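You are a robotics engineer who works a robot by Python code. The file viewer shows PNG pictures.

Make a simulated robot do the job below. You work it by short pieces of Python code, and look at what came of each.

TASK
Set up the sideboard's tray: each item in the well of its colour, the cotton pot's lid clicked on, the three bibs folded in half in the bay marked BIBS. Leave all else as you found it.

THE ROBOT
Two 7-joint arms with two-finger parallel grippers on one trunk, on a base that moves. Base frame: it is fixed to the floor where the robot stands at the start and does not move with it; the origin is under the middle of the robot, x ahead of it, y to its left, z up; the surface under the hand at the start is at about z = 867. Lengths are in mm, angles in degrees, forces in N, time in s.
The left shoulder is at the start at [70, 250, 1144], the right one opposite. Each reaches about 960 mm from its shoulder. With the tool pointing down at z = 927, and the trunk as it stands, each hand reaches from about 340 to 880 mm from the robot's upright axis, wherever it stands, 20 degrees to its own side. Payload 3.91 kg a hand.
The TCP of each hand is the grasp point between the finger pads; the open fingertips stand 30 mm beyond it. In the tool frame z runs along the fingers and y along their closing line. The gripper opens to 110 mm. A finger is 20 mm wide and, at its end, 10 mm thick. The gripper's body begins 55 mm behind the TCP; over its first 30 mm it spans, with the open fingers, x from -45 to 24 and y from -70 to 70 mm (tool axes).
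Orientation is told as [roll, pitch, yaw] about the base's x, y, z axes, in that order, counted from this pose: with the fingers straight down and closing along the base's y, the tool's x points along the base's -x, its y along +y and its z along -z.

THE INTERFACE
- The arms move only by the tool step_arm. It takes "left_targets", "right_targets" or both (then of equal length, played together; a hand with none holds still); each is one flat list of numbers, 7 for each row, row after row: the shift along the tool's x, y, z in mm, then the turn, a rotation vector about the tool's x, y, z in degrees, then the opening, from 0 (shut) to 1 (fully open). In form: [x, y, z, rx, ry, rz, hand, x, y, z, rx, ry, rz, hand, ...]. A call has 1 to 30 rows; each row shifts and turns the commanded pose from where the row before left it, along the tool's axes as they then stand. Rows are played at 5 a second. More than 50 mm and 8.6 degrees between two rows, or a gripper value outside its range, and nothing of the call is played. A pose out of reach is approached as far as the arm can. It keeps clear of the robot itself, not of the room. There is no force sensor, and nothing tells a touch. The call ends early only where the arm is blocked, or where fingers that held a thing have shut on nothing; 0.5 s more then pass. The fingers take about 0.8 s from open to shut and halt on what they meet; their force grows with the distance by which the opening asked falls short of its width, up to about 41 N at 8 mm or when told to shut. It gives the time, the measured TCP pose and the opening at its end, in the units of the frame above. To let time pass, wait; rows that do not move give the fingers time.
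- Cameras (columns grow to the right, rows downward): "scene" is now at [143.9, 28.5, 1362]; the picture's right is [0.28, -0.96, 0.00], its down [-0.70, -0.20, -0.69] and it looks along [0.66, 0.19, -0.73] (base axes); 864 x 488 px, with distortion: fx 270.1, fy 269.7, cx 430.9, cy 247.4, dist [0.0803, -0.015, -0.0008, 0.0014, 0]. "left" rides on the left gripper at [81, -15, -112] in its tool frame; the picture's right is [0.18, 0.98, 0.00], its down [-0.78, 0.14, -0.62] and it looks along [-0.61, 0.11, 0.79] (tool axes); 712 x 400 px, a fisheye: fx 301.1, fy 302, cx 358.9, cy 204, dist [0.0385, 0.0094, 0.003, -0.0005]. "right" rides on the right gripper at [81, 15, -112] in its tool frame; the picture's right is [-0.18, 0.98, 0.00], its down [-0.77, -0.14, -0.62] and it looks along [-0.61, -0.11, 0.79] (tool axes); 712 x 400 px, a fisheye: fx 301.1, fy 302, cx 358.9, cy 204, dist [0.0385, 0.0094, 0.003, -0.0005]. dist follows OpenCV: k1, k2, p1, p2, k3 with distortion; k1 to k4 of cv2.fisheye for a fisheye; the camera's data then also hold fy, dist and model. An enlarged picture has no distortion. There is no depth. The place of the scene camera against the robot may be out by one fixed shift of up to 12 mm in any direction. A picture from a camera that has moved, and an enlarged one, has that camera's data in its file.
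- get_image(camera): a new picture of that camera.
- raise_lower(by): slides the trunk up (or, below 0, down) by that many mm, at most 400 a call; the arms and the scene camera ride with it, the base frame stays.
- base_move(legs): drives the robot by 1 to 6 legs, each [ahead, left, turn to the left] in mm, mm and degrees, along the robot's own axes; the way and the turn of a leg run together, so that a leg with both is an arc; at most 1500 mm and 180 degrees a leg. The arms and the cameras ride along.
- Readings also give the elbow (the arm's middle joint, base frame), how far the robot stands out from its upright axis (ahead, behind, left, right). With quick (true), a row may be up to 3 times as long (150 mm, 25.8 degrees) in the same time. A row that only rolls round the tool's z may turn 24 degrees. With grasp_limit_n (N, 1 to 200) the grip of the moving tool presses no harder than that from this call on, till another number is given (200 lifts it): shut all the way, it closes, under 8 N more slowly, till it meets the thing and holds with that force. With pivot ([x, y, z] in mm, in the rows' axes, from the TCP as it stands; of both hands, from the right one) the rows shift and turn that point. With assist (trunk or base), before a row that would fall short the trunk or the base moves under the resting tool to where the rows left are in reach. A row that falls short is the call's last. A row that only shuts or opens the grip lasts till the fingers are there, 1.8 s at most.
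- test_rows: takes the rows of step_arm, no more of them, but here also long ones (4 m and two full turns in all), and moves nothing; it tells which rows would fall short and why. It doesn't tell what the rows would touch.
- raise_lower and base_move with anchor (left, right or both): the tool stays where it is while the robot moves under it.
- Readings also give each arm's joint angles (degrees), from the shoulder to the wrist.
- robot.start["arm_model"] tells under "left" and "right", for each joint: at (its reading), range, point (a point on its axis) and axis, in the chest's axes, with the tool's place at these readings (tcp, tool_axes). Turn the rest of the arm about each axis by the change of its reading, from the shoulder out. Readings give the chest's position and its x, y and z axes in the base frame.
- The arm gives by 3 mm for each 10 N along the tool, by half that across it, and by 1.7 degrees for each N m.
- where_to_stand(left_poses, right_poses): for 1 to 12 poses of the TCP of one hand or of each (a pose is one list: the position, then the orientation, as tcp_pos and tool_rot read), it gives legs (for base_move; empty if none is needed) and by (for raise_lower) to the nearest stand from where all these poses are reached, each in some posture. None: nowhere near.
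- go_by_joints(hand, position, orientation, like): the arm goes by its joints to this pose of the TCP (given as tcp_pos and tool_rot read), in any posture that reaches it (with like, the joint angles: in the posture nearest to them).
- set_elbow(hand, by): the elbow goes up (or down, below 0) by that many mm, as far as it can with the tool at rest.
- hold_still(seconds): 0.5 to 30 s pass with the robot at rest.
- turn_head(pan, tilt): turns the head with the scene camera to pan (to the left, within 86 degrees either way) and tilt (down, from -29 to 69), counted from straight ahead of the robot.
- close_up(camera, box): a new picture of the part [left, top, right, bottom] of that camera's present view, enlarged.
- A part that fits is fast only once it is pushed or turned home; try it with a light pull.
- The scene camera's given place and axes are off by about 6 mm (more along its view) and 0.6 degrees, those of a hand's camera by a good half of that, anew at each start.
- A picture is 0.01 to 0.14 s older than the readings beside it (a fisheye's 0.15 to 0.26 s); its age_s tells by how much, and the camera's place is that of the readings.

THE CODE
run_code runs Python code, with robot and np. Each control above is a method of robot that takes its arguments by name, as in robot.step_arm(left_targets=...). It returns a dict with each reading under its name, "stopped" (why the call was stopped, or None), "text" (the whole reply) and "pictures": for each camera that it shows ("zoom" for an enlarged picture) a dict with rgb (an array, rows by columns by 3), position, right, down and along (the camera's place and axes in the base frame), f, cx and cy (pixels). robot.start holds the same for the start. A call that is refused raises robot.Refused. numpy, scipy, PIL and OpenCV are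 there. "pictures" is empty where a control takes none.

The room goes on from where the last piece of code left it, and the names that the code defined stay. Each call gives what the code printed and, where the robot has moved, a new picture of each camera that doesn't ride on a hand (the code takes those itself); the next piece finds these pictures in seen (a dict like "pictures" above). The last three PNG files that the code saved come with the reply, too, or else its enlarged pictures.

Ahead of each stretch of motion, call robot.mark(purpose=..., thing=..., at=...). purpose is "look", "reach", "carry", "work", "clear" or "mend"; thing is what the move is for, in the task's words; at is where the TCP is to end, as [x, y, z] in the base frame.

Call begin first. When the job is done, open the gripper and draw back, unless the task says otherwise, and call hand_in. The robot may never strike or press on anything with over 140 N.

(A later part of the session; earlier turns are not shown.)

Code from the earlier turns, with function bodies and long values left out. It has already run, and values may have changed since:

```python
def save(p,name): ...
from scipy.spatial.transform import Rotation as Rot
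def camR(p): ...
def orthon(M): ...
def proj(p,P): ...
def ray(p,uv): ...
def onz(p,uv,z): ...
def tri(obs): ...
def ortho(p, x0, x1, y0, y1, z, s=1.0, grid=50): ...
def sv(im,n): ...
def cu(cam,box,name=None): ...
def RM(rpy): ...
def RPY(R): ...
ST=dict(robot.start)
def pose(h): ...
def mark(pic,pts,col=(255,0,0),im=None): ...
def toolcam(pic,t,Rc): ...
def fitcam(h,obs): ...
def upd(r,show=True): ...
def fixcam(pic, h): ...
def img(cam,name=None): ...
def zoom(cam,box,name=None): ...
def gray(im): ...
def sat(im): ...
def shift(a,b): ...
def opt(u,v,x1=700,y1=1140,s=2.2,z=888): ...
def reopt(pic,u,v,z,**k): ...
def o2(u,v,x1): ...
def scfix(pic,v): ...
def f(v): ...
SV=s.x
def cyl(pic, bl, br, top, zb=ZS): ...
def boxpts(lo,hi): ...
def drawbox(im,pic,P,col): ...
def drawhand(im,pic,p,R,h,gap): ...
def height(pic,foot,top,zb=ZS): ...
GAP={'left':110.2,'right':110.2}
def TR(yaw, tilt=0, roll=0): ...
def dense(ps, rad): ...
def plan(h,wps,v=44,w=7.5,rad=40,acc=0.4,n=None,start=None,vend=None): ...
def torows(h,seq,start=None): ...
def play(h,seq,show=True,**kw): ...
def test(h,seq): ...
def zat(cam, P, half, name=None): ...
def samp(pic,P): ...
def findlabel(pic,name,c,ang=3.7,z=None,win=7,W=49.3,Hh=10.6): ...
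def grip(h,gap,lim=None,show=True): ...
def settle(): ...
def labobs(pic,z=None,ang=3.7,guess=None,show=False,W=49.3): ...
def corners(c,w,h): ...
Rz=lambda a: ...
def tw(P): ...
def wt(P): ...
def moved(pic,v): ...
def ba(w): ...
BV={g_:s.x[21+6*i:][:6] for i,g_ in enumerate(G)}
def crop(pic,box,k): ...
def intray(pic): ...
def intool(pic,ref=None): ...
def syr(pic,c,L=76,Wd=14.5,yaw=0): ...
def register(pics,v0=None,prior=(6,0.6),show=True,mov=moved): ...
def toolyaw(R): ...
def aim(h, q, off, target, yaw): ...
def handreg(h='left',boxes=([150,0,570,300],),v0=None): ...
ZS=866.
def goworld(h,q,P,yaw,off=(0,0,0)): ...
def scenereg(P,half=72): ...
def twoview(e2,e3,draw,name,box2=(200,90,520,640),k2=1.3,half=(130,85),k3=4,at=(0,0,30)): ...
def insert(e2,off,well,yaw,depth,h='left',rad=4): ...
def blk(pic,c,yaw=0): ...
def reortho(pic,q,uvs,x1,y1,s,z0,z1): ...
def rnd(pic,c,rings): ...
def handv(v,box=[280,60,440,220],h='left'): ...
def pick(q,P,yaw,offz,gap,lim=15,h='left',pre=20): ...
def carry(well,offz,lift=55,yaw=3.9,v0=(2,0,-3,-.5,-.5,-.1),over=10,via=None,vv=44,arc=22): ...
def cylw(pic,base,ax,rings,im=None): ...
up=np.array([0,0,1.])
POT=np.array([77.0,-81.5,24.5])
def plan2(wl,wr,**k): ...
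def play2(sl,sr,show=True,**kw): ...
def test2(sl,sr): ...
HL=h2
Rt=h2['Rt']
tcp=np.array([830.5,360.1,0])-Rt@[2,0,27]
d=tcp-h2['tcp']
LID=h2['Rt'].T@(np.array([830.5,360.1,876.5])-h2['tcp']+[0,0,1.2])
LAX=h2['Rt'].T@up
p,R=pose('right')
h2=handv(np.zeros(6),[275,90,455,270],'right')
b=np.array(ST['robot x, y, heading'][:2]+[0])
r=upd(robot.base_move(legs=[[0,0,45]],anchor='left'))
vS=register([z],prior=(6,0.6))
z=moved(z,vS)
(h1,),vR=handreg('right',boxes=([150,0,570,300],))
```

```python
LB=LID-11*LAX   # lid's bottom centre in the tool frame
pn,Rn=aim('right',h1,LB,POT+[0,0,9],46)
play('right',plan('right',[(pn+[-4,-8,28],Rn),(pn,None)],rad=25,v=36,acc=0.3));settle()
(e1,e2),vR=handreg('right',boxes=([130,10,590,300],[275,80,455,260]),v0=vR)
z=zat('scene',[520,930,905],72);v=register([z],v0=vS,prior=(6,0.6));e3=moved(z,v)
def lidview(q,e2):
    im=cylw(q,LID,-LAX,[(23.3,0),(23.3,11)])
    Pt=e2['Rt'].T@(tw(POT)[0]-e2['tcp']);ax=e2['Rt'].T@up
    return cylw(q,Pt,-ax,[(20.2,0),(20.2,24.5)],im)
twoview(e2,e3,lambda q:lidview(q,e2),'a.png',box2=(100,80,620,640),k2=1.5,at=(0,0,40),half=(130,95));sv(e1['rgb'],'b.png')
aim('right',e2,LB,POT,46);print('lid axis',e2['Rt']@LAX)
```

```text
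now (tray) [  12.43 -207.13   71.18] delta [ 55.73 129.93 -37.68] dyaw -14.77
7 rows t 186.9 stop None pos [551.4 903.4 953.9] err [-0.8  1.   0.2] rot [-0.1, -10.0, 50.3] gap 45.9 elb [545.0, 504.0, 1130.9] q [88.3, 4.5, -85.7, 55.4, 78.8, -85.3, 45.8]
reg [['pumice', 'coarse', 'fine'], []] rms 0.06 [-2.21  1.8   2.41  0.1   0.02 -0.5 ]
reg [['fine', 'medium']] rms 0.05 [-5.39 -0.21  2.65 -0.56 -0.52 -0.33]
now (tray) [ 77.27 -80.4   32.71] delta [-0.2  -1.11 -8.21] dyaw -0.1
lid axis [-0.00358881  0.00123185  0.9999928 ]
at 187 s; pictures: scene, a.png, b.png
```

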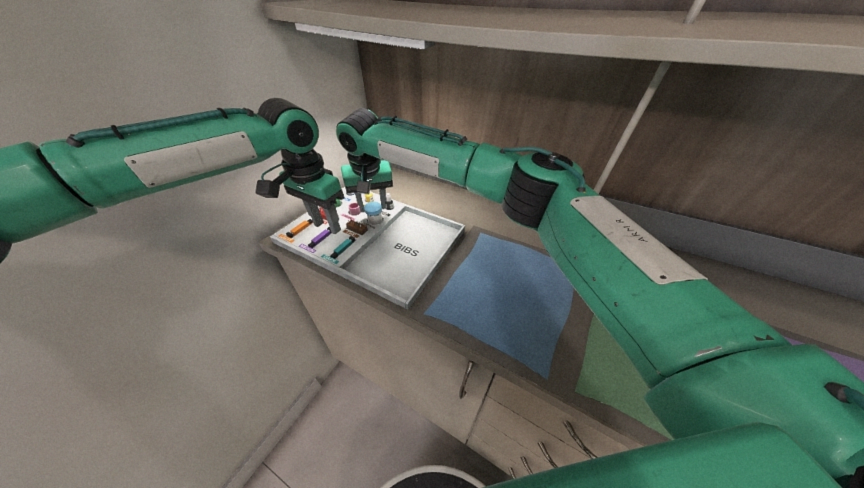

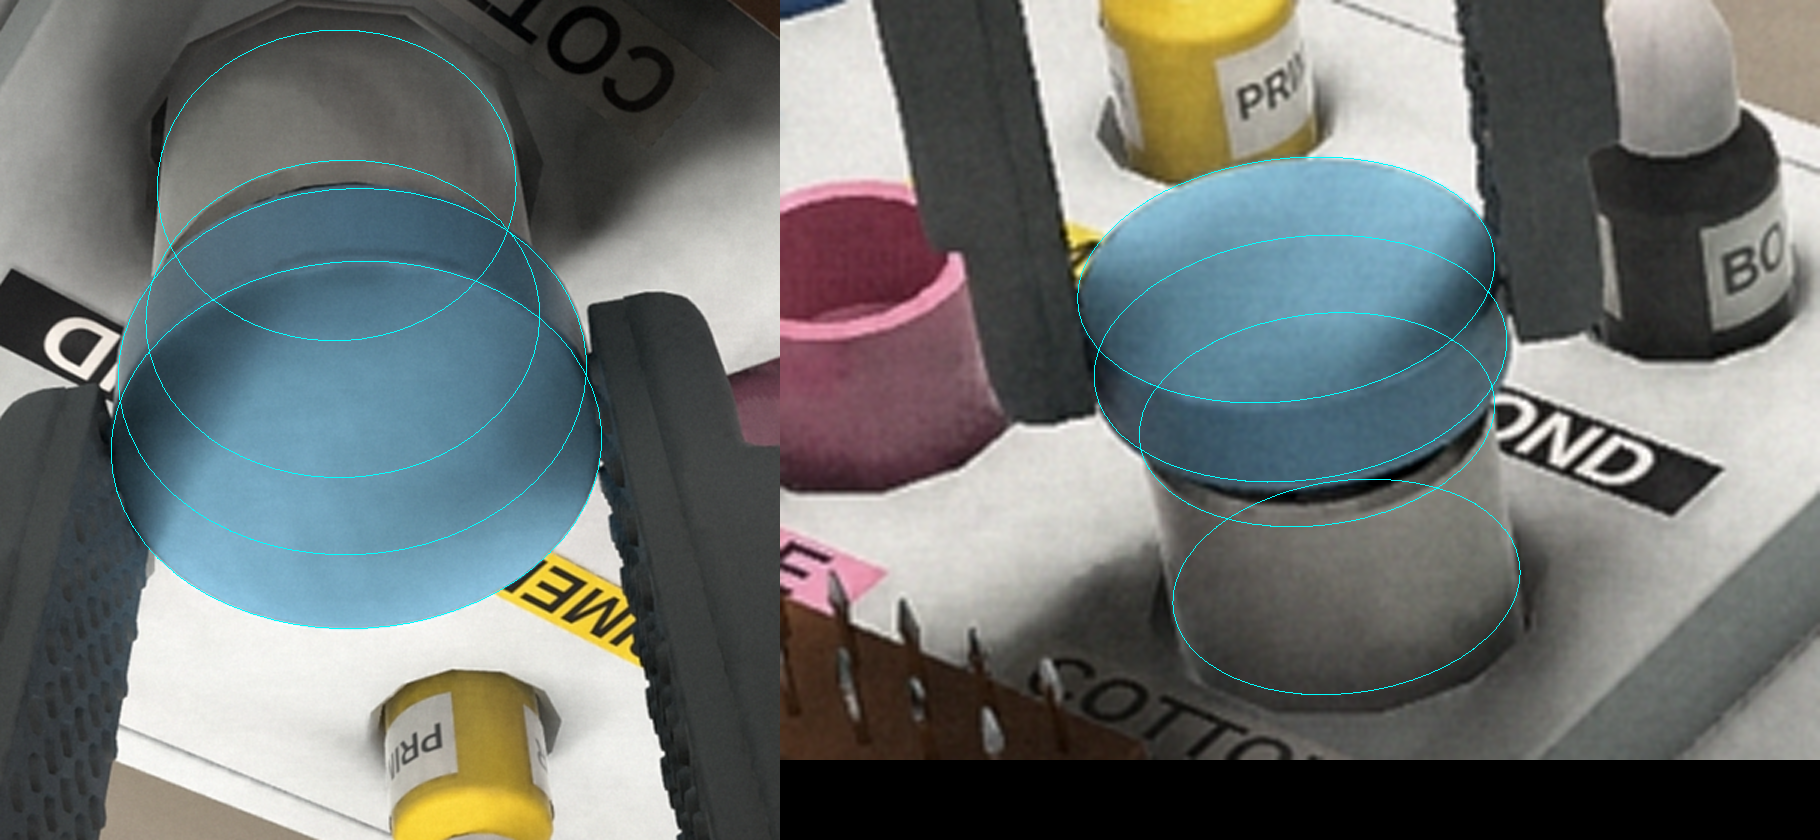

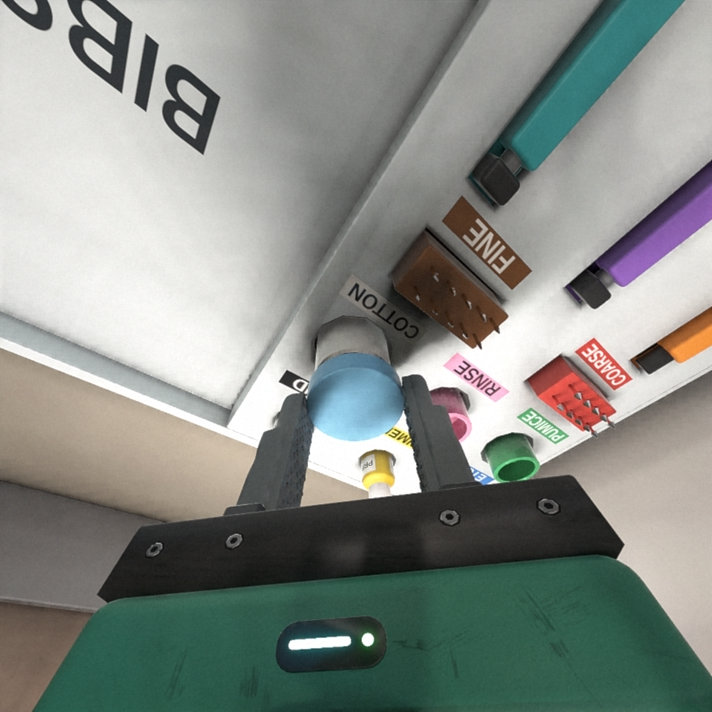

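```python
def rel(h,ds,gap=0,**kw):
    R=pose(h)[1];rows=[]
    for d in ds: rows+=list(R.T@np.array(d,float))+[0,0,0,gap/110.2]
    r=robot.step_arm(**{h+'_targets':[float(x) for x in rows]},**kw);upd(r,False);GAP[h]=gap
    print('t',r['time'],r['stopped'],ST[h+'_tcp_pos'],ST[h+'_tool_rot'],ST[h+'_finger_gap']);return r
def lidcheck(name):
    global e1,e2,e3,vR
    settle()
    (e1,e2),vR=handreg('right',boxes=([130,10,590,300],[275,80,455,260]),v0=vR)
    z=zat('scene',[520,930,905],72);v=register([z],v0=vS,prior=(6,0.6));e3=moved(z,v)
    twoview(e2,e3,lambda q:lidview(q,e2),name,box2=(100,80,620,640),k2=1.5,at=(0,0,40),half=(130,95))
    aim('right',e2,LB,POT,46);print('lid axis',(e2['Rt']@LAX).round(3),ST['right_tcp_pos'],ST['right_finger_gap'])
robot.mark(purpose='work',thing="cotton pot's lid",at=[551,902,936])
print(ST['right_tcp_pos'])
rel('right',[(-0.2,-1.1,-3),(0,0,-4),(0,0,-3),(0,0,-3),(0,0,-3),(0,0,-2)])
lidcheck('a.png')
```

```text
[551.6, 903.4, 953.5]
t 188.9 None [551.0, 901.9, 940.8] [0.0, -10.5, 50.3] 45.9
reg [['pumice', 'coarse', 'fine'], []] rms 0.05 [-2.17  2.03  2.46  0.08  0.04 -0.51]
reg [['fine', 'medium']] rms 0.06 [-5.28 -0.78  1.83 -0.49 -0.54 -0.3 ]
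now (tray) [ 76.98 -81.    19.87] delta [ 0.05 -0.49  4.63] dyaw -0.11
lid axis [-0.008 -0.006  1.   ] [551.1, 902.3, 940.6] 45.9
at 189 s; pictures: scene, a.png
```

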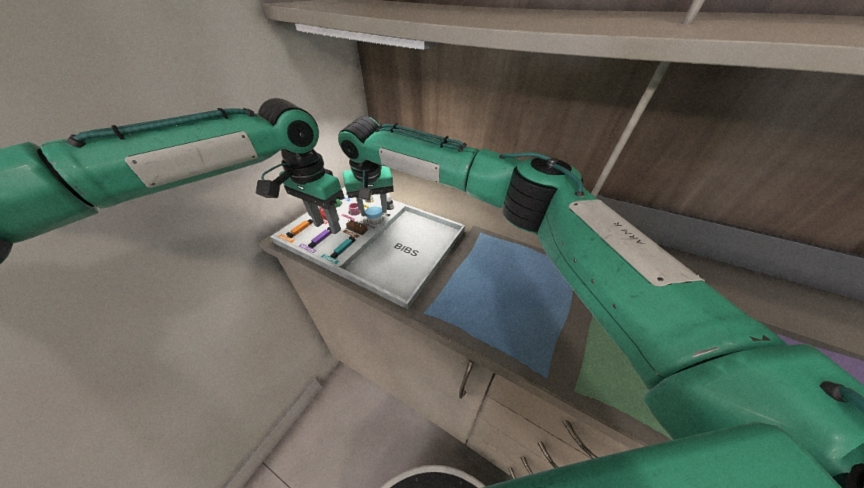

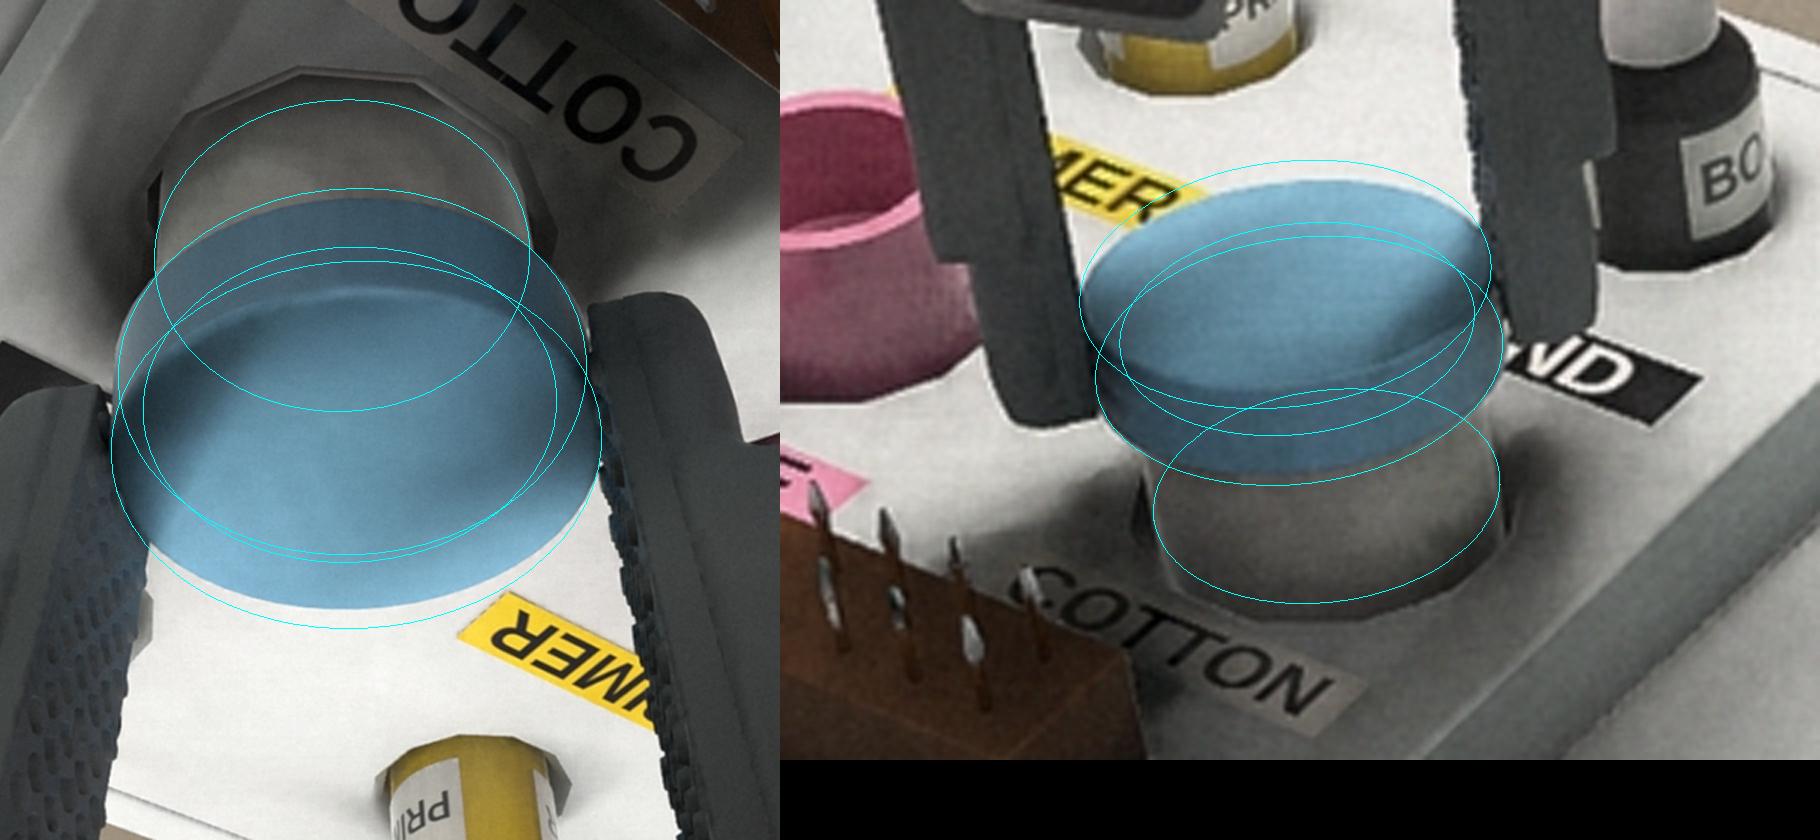

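```python
lz=zat('left',[552,903,905],60,'c.png')
sv(e2['rgb'],'b.png')
def lidm(q,dx,dz,ang):
    ax=Rot.from_euler('y',ang,degrees=True).apply(LAX);c=LID-5.5*LAX+np.cross([0,1,0],-LAX)*dx+LAX*dz
    return cylw(q,c+5.5*ax,-ax,[(23.3,0),(23.3,11)])
print(np.cross([0,1,0],-LAX))
twoview(e2,e3,lambda q:lidm(q,0,0,7),'a.png',box2=(100,80,620,640),k2=1.5,at=(0,0,40),half=(130,95))
```

```text
[ 0.98495737  0.         -0.17277101]
at 189 s; pictures: c.png, b.png, a.png
```

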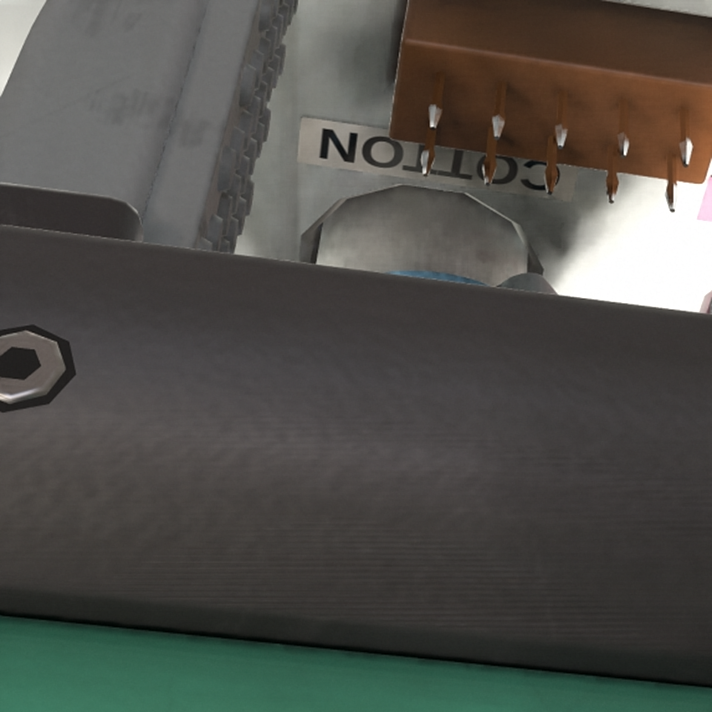

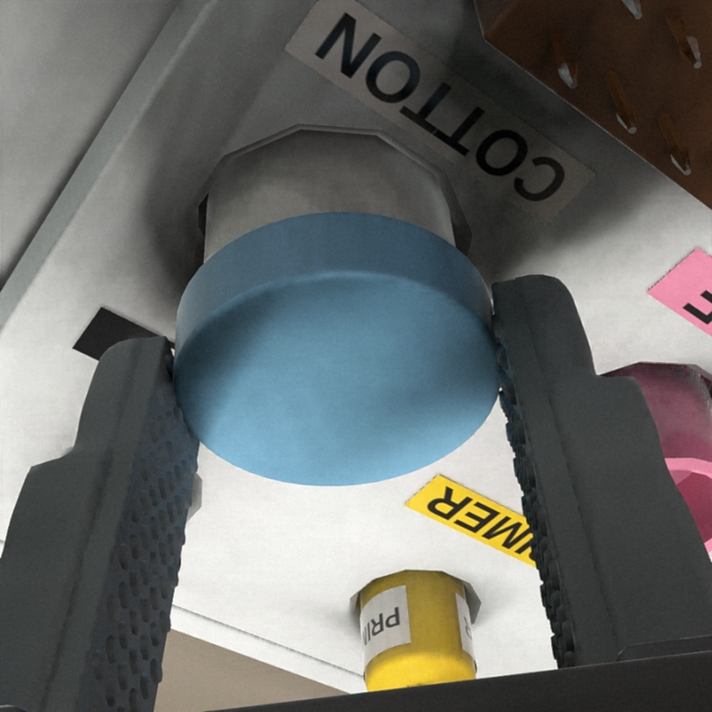

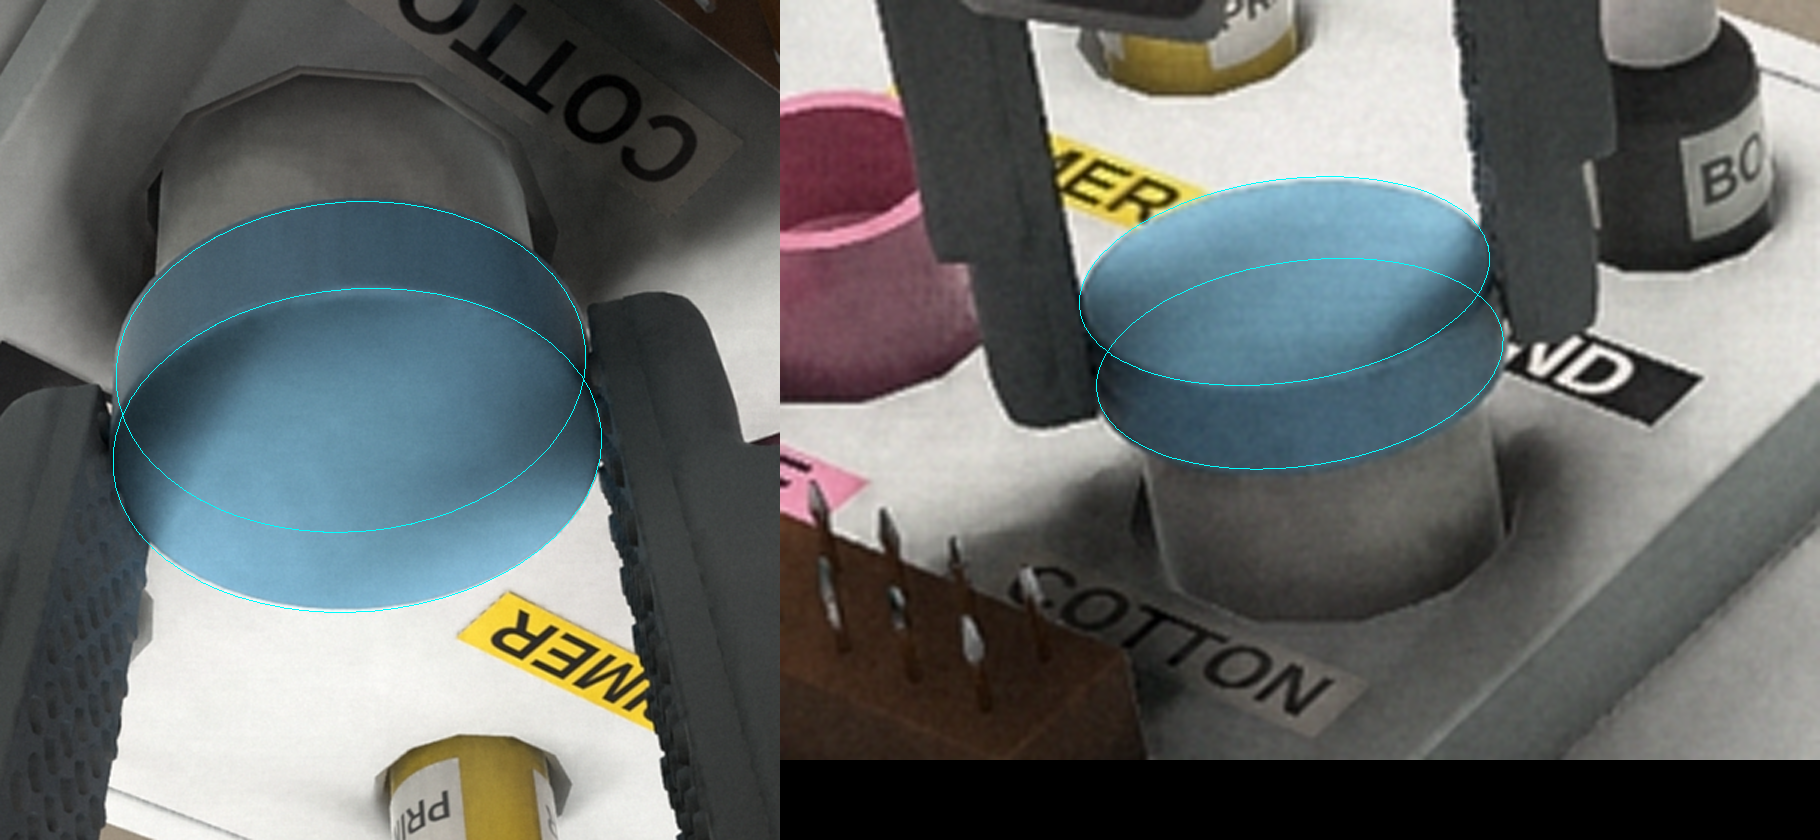

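```python
LC=LID-5.5*LAX
LAX=Rot.from_euler('y',7.3,degrees=True).apply(LAX);LID=LC+5.5*LAX;LB=LID-11*LAX
p,R=pose('right');fw=np.array([np.cos(np.radians(50.3)),np.sin(np.radians(50.3)),0])
piv=R@LB+21*fw   # far edge, from the TCP
cmd=(np.zeros(3),R);seq=[(np.array([0,0,4.4]),R,0),(np.array([0,0,4.4])-0.7*fw,R,0),(np.array([0,0,4.4])-1.3*fw,R,0)]
b=seq[-1][0]
for a in (2.3,4.6,6.9):
    Rn=R@Rot.from_euler('y',-a,degrees=True).as_matrix();seq.append((b+piv-Rn@R.T@piv,Rn,0))
print([s_[0].round(1) for s_ in seq],(seq[-1][1]@LAX).round(3))
robot.mark(purpose='mend',thing="cotton pot's lid",at=(p+seq[-1][0]-[0,0,5]).round().tolist())
r=robot.step_arm(right_targets=torows('right',seq,start=cmd));upd(r)
lidcheck('a.png')
```

```text
[array([0. , 0. , 4.4]), array([-0.4, -0.5,  4.4]), array([-0.8, -1. ,  4.4]), array([-1.7, -2. ,  3.4]), array([-2.5, -3. ,  2.4]), array([-3.2, -3.9,  1.4])] [-0.004 -0.     1.   ]
t 190.9 stopped: None
  left [397.5, 900.5, 1003.9] [0.2, 0.0, 3.8] gap 40.8 elb [28.8, 955.9, 1194.9] q [98.8, 28.4, -94.7, 86.3, 97.3, -90.0, 16.3]
  right [547.8, 898.3, 939.8] [-0.2, -16.9, 50.4] gap 45.9 elb [560.2, 485.0, 1119.9] q [86.8, 8.0, -87.0, 64.0, 72.6, -80.3, 51.8]
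reg [['pumice', 'coarse', 'fine'], []] rms 0.05 [-2.24  2.03  2.29  0.12  0.03 -0.52]
reg [['fine', 'medium']] rms 0.03 [-6.24  1.77  4.73 -0.74 -0.48 -0.45]
now (tray) [ 75.59 -82.68  19.23] delta [1.33 1.27 5.27] dyaw -0.12
lid axis [0.001 0.008 1.   ] [547.7, 898.4, 939.8] 45.9
at 191 s; pictures: scene, a.png
```

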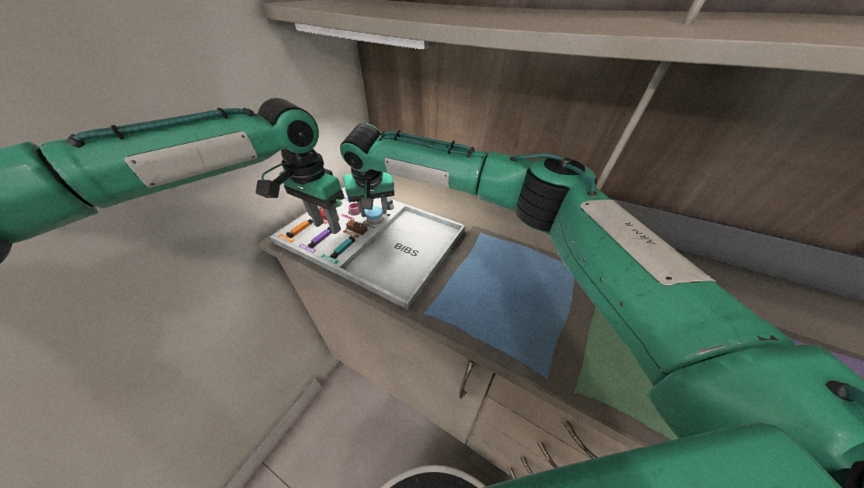

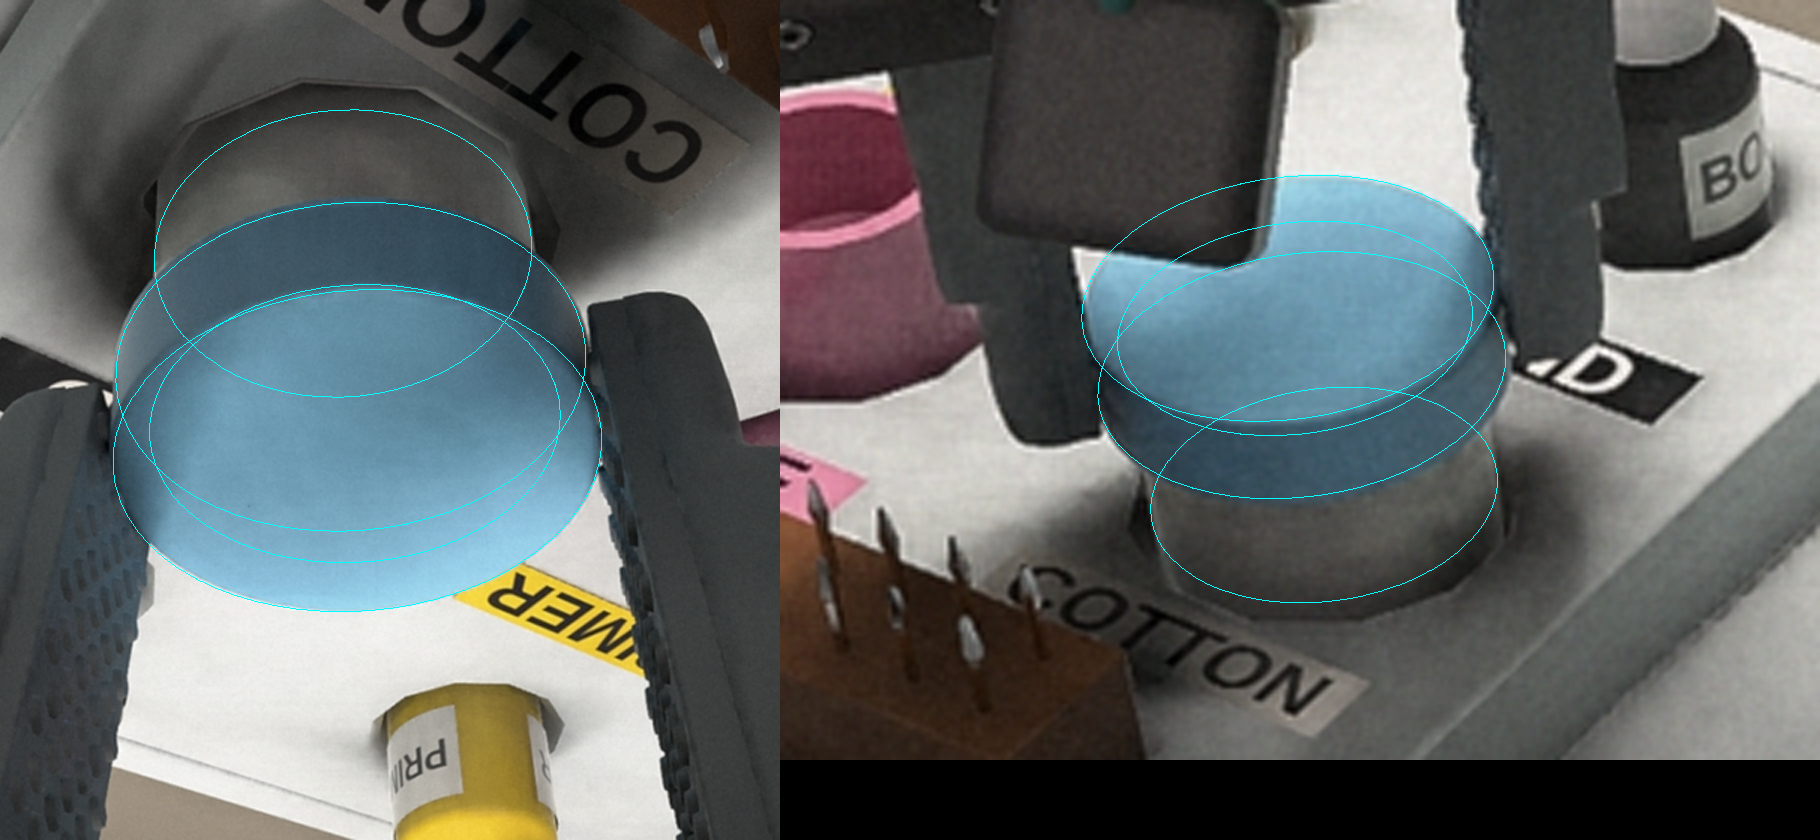

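```python
robot.mark(purpose='work',thing="cotton pot's lid",at=[549,899,936])
rel('right',[1.0*fw,0.4*fw+[0,0,-2.2],0.3*fw+[0,0,-2.2],0.3*fw+[0,0,-2.2],(0,0,0)],grasp_limit_n=40)
lidcheck('a.png')
```

```text
t 192.5 None [548.5, 898.5, 938.2] [0.1, -17.2, 50.3] 45.6
reg [['pumice', 'coarse', 'fine'], []] rms 0.05 [-2.26  1.95  2.38  0.12  0.04 -0.52]
reg [['fine', 'medium']] rms 0.03 [-6.47  1.79  4.65 -0.75 -0.49 -0.46]
now (tray) [ 76.33 -82.29  17.93] delta [0.61 0.84 6.57] dyaw -0.15
lid axis [0.002 0.001 1.   ] [548.6, 898.6, 938.2] 45.6
at 193 s; pictures: scene, a.png
```

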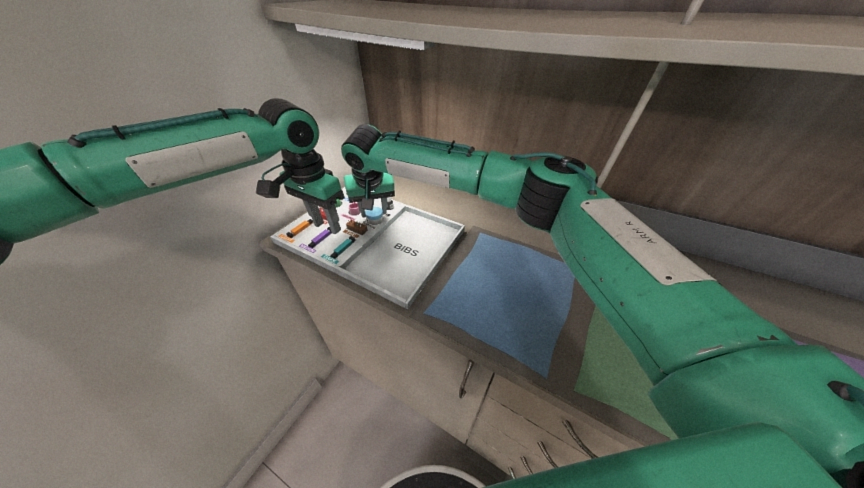

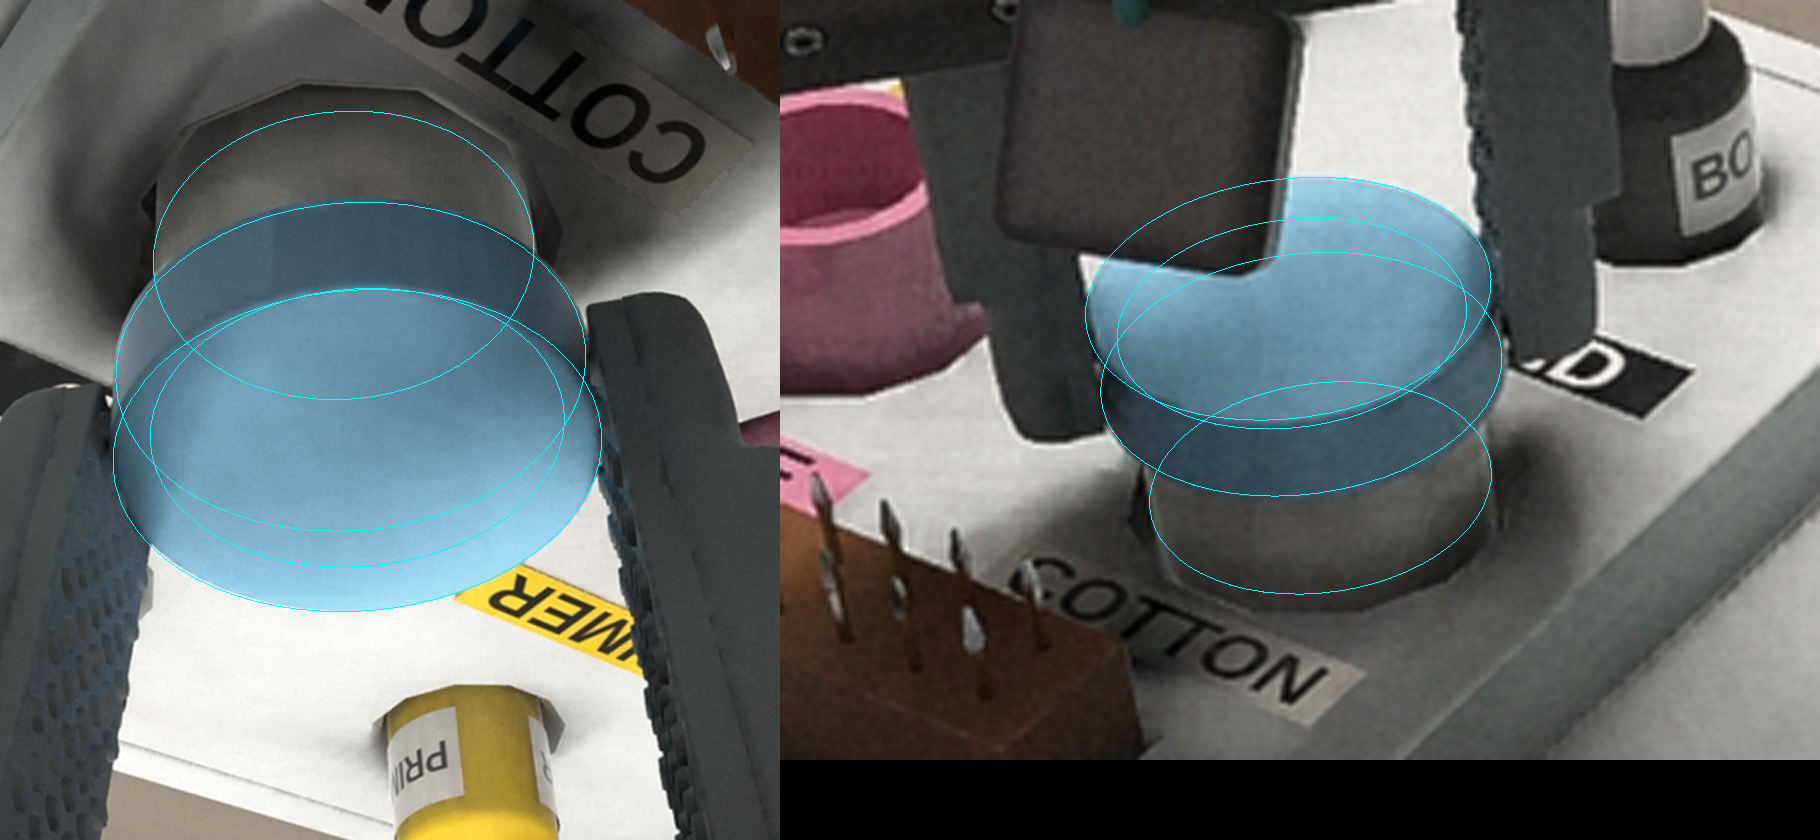

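```python
rel('right',[-0.5*fw+[0,0,4],-0.5*fw+[0,0,4],(0,0,4),(0,0,4),(0,0,3)])
lidcheck('a.png');sv(e2['rgb'],'b.png');sv(e3['rgb'],'c.png')
```

```text
t 194.3 None [549.0, 898.7, 949.9] [0.1, -16.9, 50.3] 45.6
reg [['pumice', 'coarse', 'fine'], []] rms 0.05 [-2.06  1.96  2.52  0.11  0.05 -0.53]
reg [['fine', 'medium']] rms 0.03 [-6.03  1.8   4.9  -0.76 -0.47 -0.43]
now (tray) [ 76.69 -82.16  29.66] delta [ 0.26  0.69 -5.16] dyaw -0.13
lid axis [0.004 0.005 1.   ] [549.0, 898.7, 949.8] 45.6
at 195 s; pictures: scene, a.png, b.png, c.png
```

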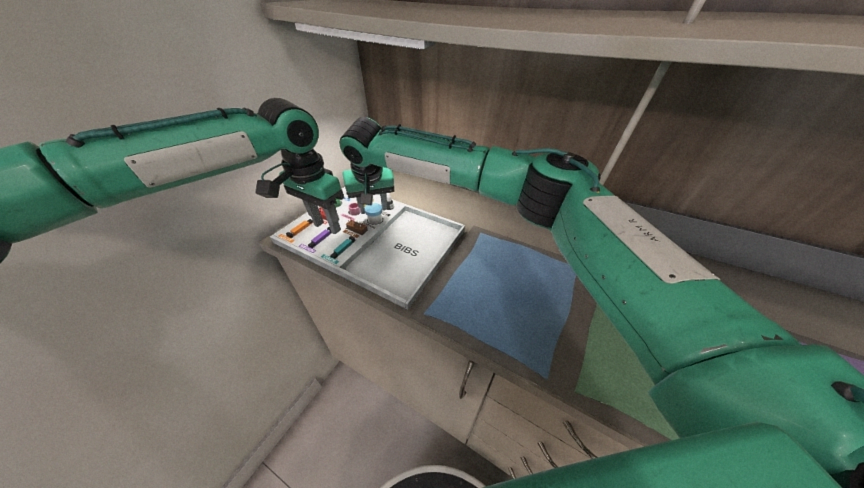

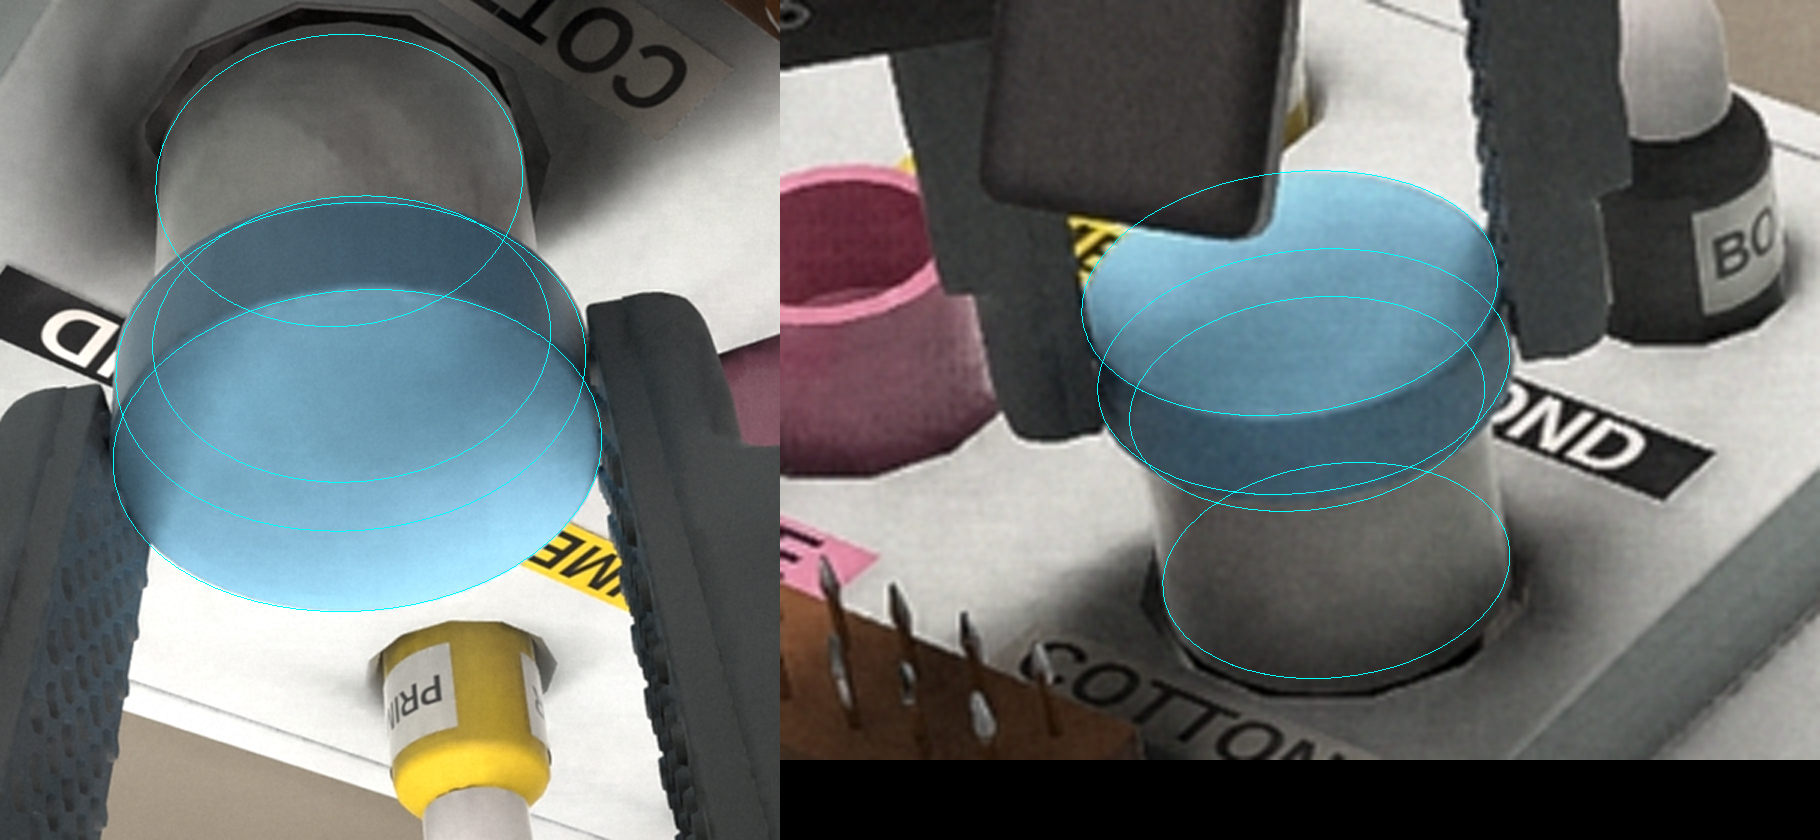

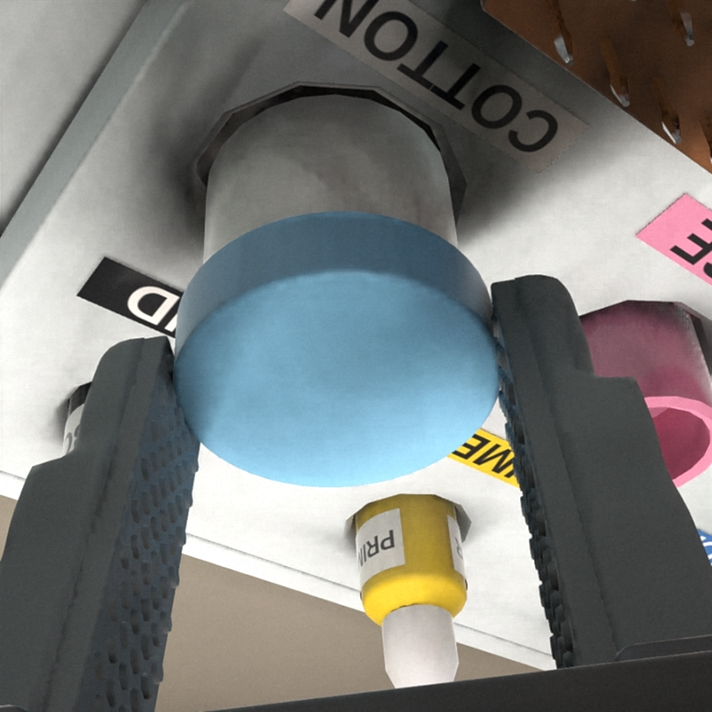

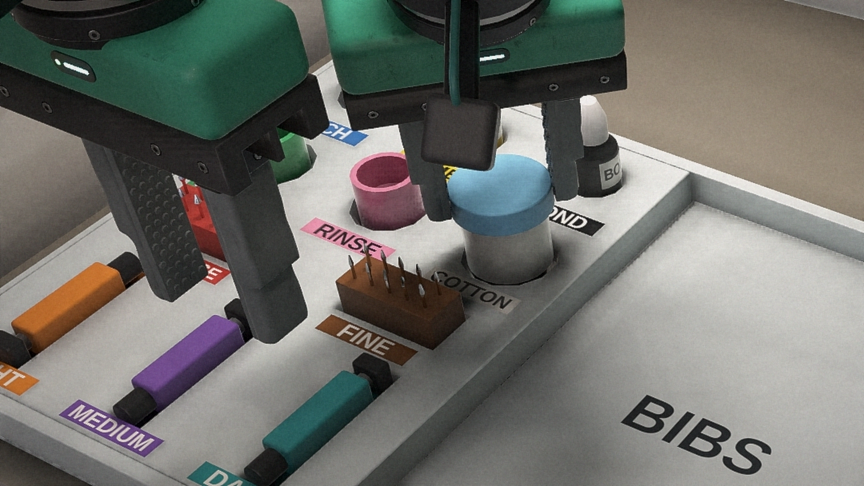

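```python
rel('right',[(0.1,0.2,-3.5),(0,0,-4),(0,0,-2.5),(0,0,-1.2)])
robot.mark(purpose='clear',thing="cotton pot's lid",at=[530,870,990])
grip('right',60);settle()
z=zat('scene',[520,930,905],72,'a.png')
def sc(box,name=None): return moved(scfix(zoom('scene',box,name),SV),vS)
vS=np.array([-6.2,1.75,4.75,-0.75,-0.48,-0.45])
BB=sc([410,225,610,385],'b.png')
sv(ortho(BB,340,740,330,700,ZS+3,2.5,20),'c.png')
```

```text
t 195.9 None [549.0, 898.4, 938.6] [0.1, -16.9, 50.3] 45.6
grip t 196.5 None gap 59.5 [548.8, 899.2, 938.4] [0.0, -16.8, 50.3]
at 197 s; pictures: scene, a.png, b.png, c.png
```

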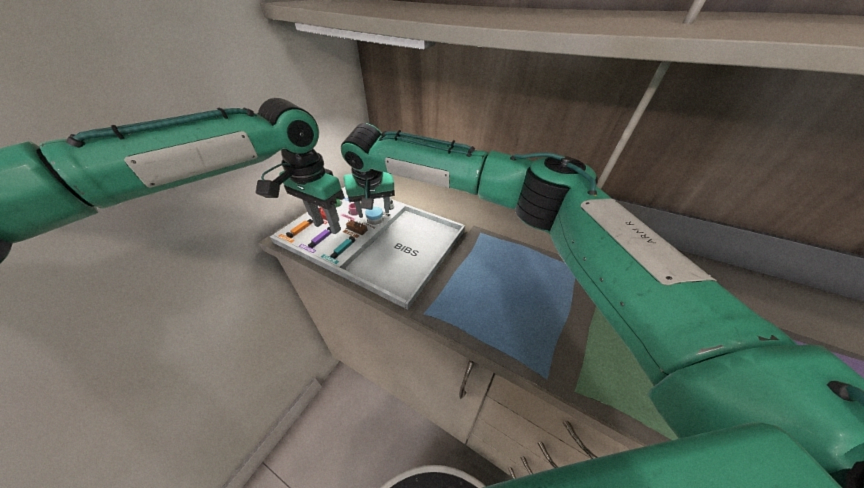

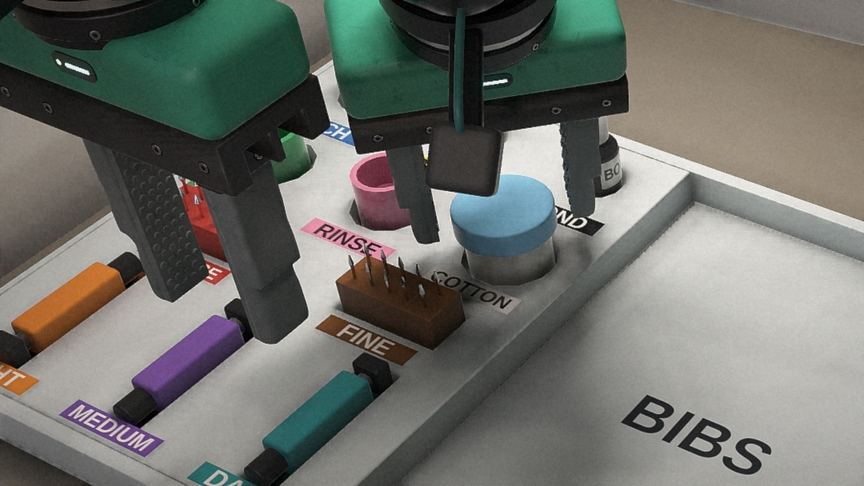

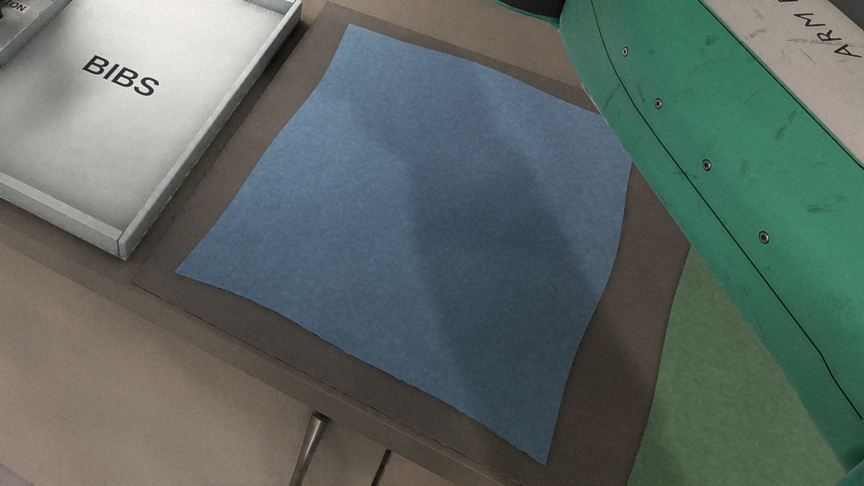

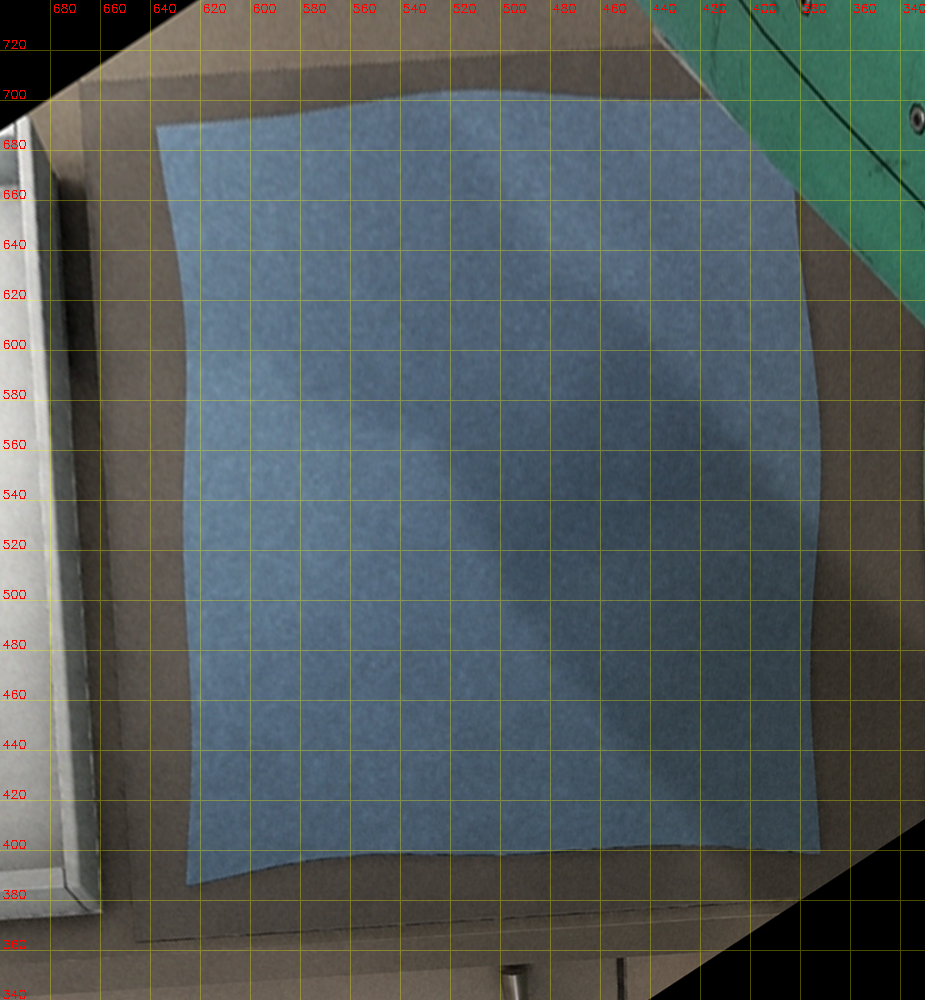

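```python
VL=np.array([2.5,-1,-3.5]);VRr=np.array([-2.5,1,2.3])   # true minus told, roughly
def bibpts(c,ang,half):
    e=Rz(ang)@np.array([0,1.,0]);c=np.array([c[0],c[1],0.]);return c+half*e,c-half*e
ang=2.7;PL,PR=bibpts((544,499.5),ang,116.5)
RL,RR=TR(ang-90),TR(ang+90)
pl,Rl_=pose('left');pr,Rr_=pose('right')
zl=lambda P,z:P*[1,1,0]+[0,0,z]
sl,sr=plan2([([400,830,1000],None,44),(zl(PL,965)+[-15,25,0]-VL,RL,50),(zl(PL,928)-VL,None,50)],
            [(pr+[-6,-8,48],None,60),(zl(PR,975)+[0,40,0]-VRr,RR,50),(zl(PR,928)-VRr,None,50)],rad=35)
print(len(sl));test2(sl,sr)
robot.mark(purpose='reach',thing='blue bib',at=zl(PL,900).round().tolist())
play2(sl,sr);settle()
hl=handv([*VL,-.5,-.3,-.2],[150,0,570,300],'left');hr=handv([*VRr,0,0,-.4],[150,0,570,300],'right')
sv(np.hstack([hl['rgb'],hr['rgb']]),'a.png')
sv(np.hstack([ortho(x,340,740,330,700,ZS+3,2,20) for x in (hl,hr)]),'b.png');print(hl['tcp'],hr['tcp'])
BB=sc([410,200,630,385],'c.png')
```

```text
17
every row is in reach
17 rows t 201.6 stop None
  left [536.3 616.6 931.5] err [ 0.3 -0.3  0. ] rot [0.0, 0.0, -87.2] gap 50.7 elb [221.9, 817.1, 1150.0] q [91.6, -6.0, -94.6, 75.5, 92.6, -85.6, -51.0]
  right [550.9 381.9 925. ] err [-1.1 -0.2 -0.7] rot [-0.1, -0.1, 92.6] gap 50.7 elb [592.0, 13.0, 1130.1] q [82.2, 80.4, -86.1, 135.4, 86.0, -88.1, 7.6]
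[538.94817268 614.57645261 927.85761307] [549.59576813 381.42619188 926.9853577 ]
at 202 s; pictures: scene, a.png, b.png, c.png
```

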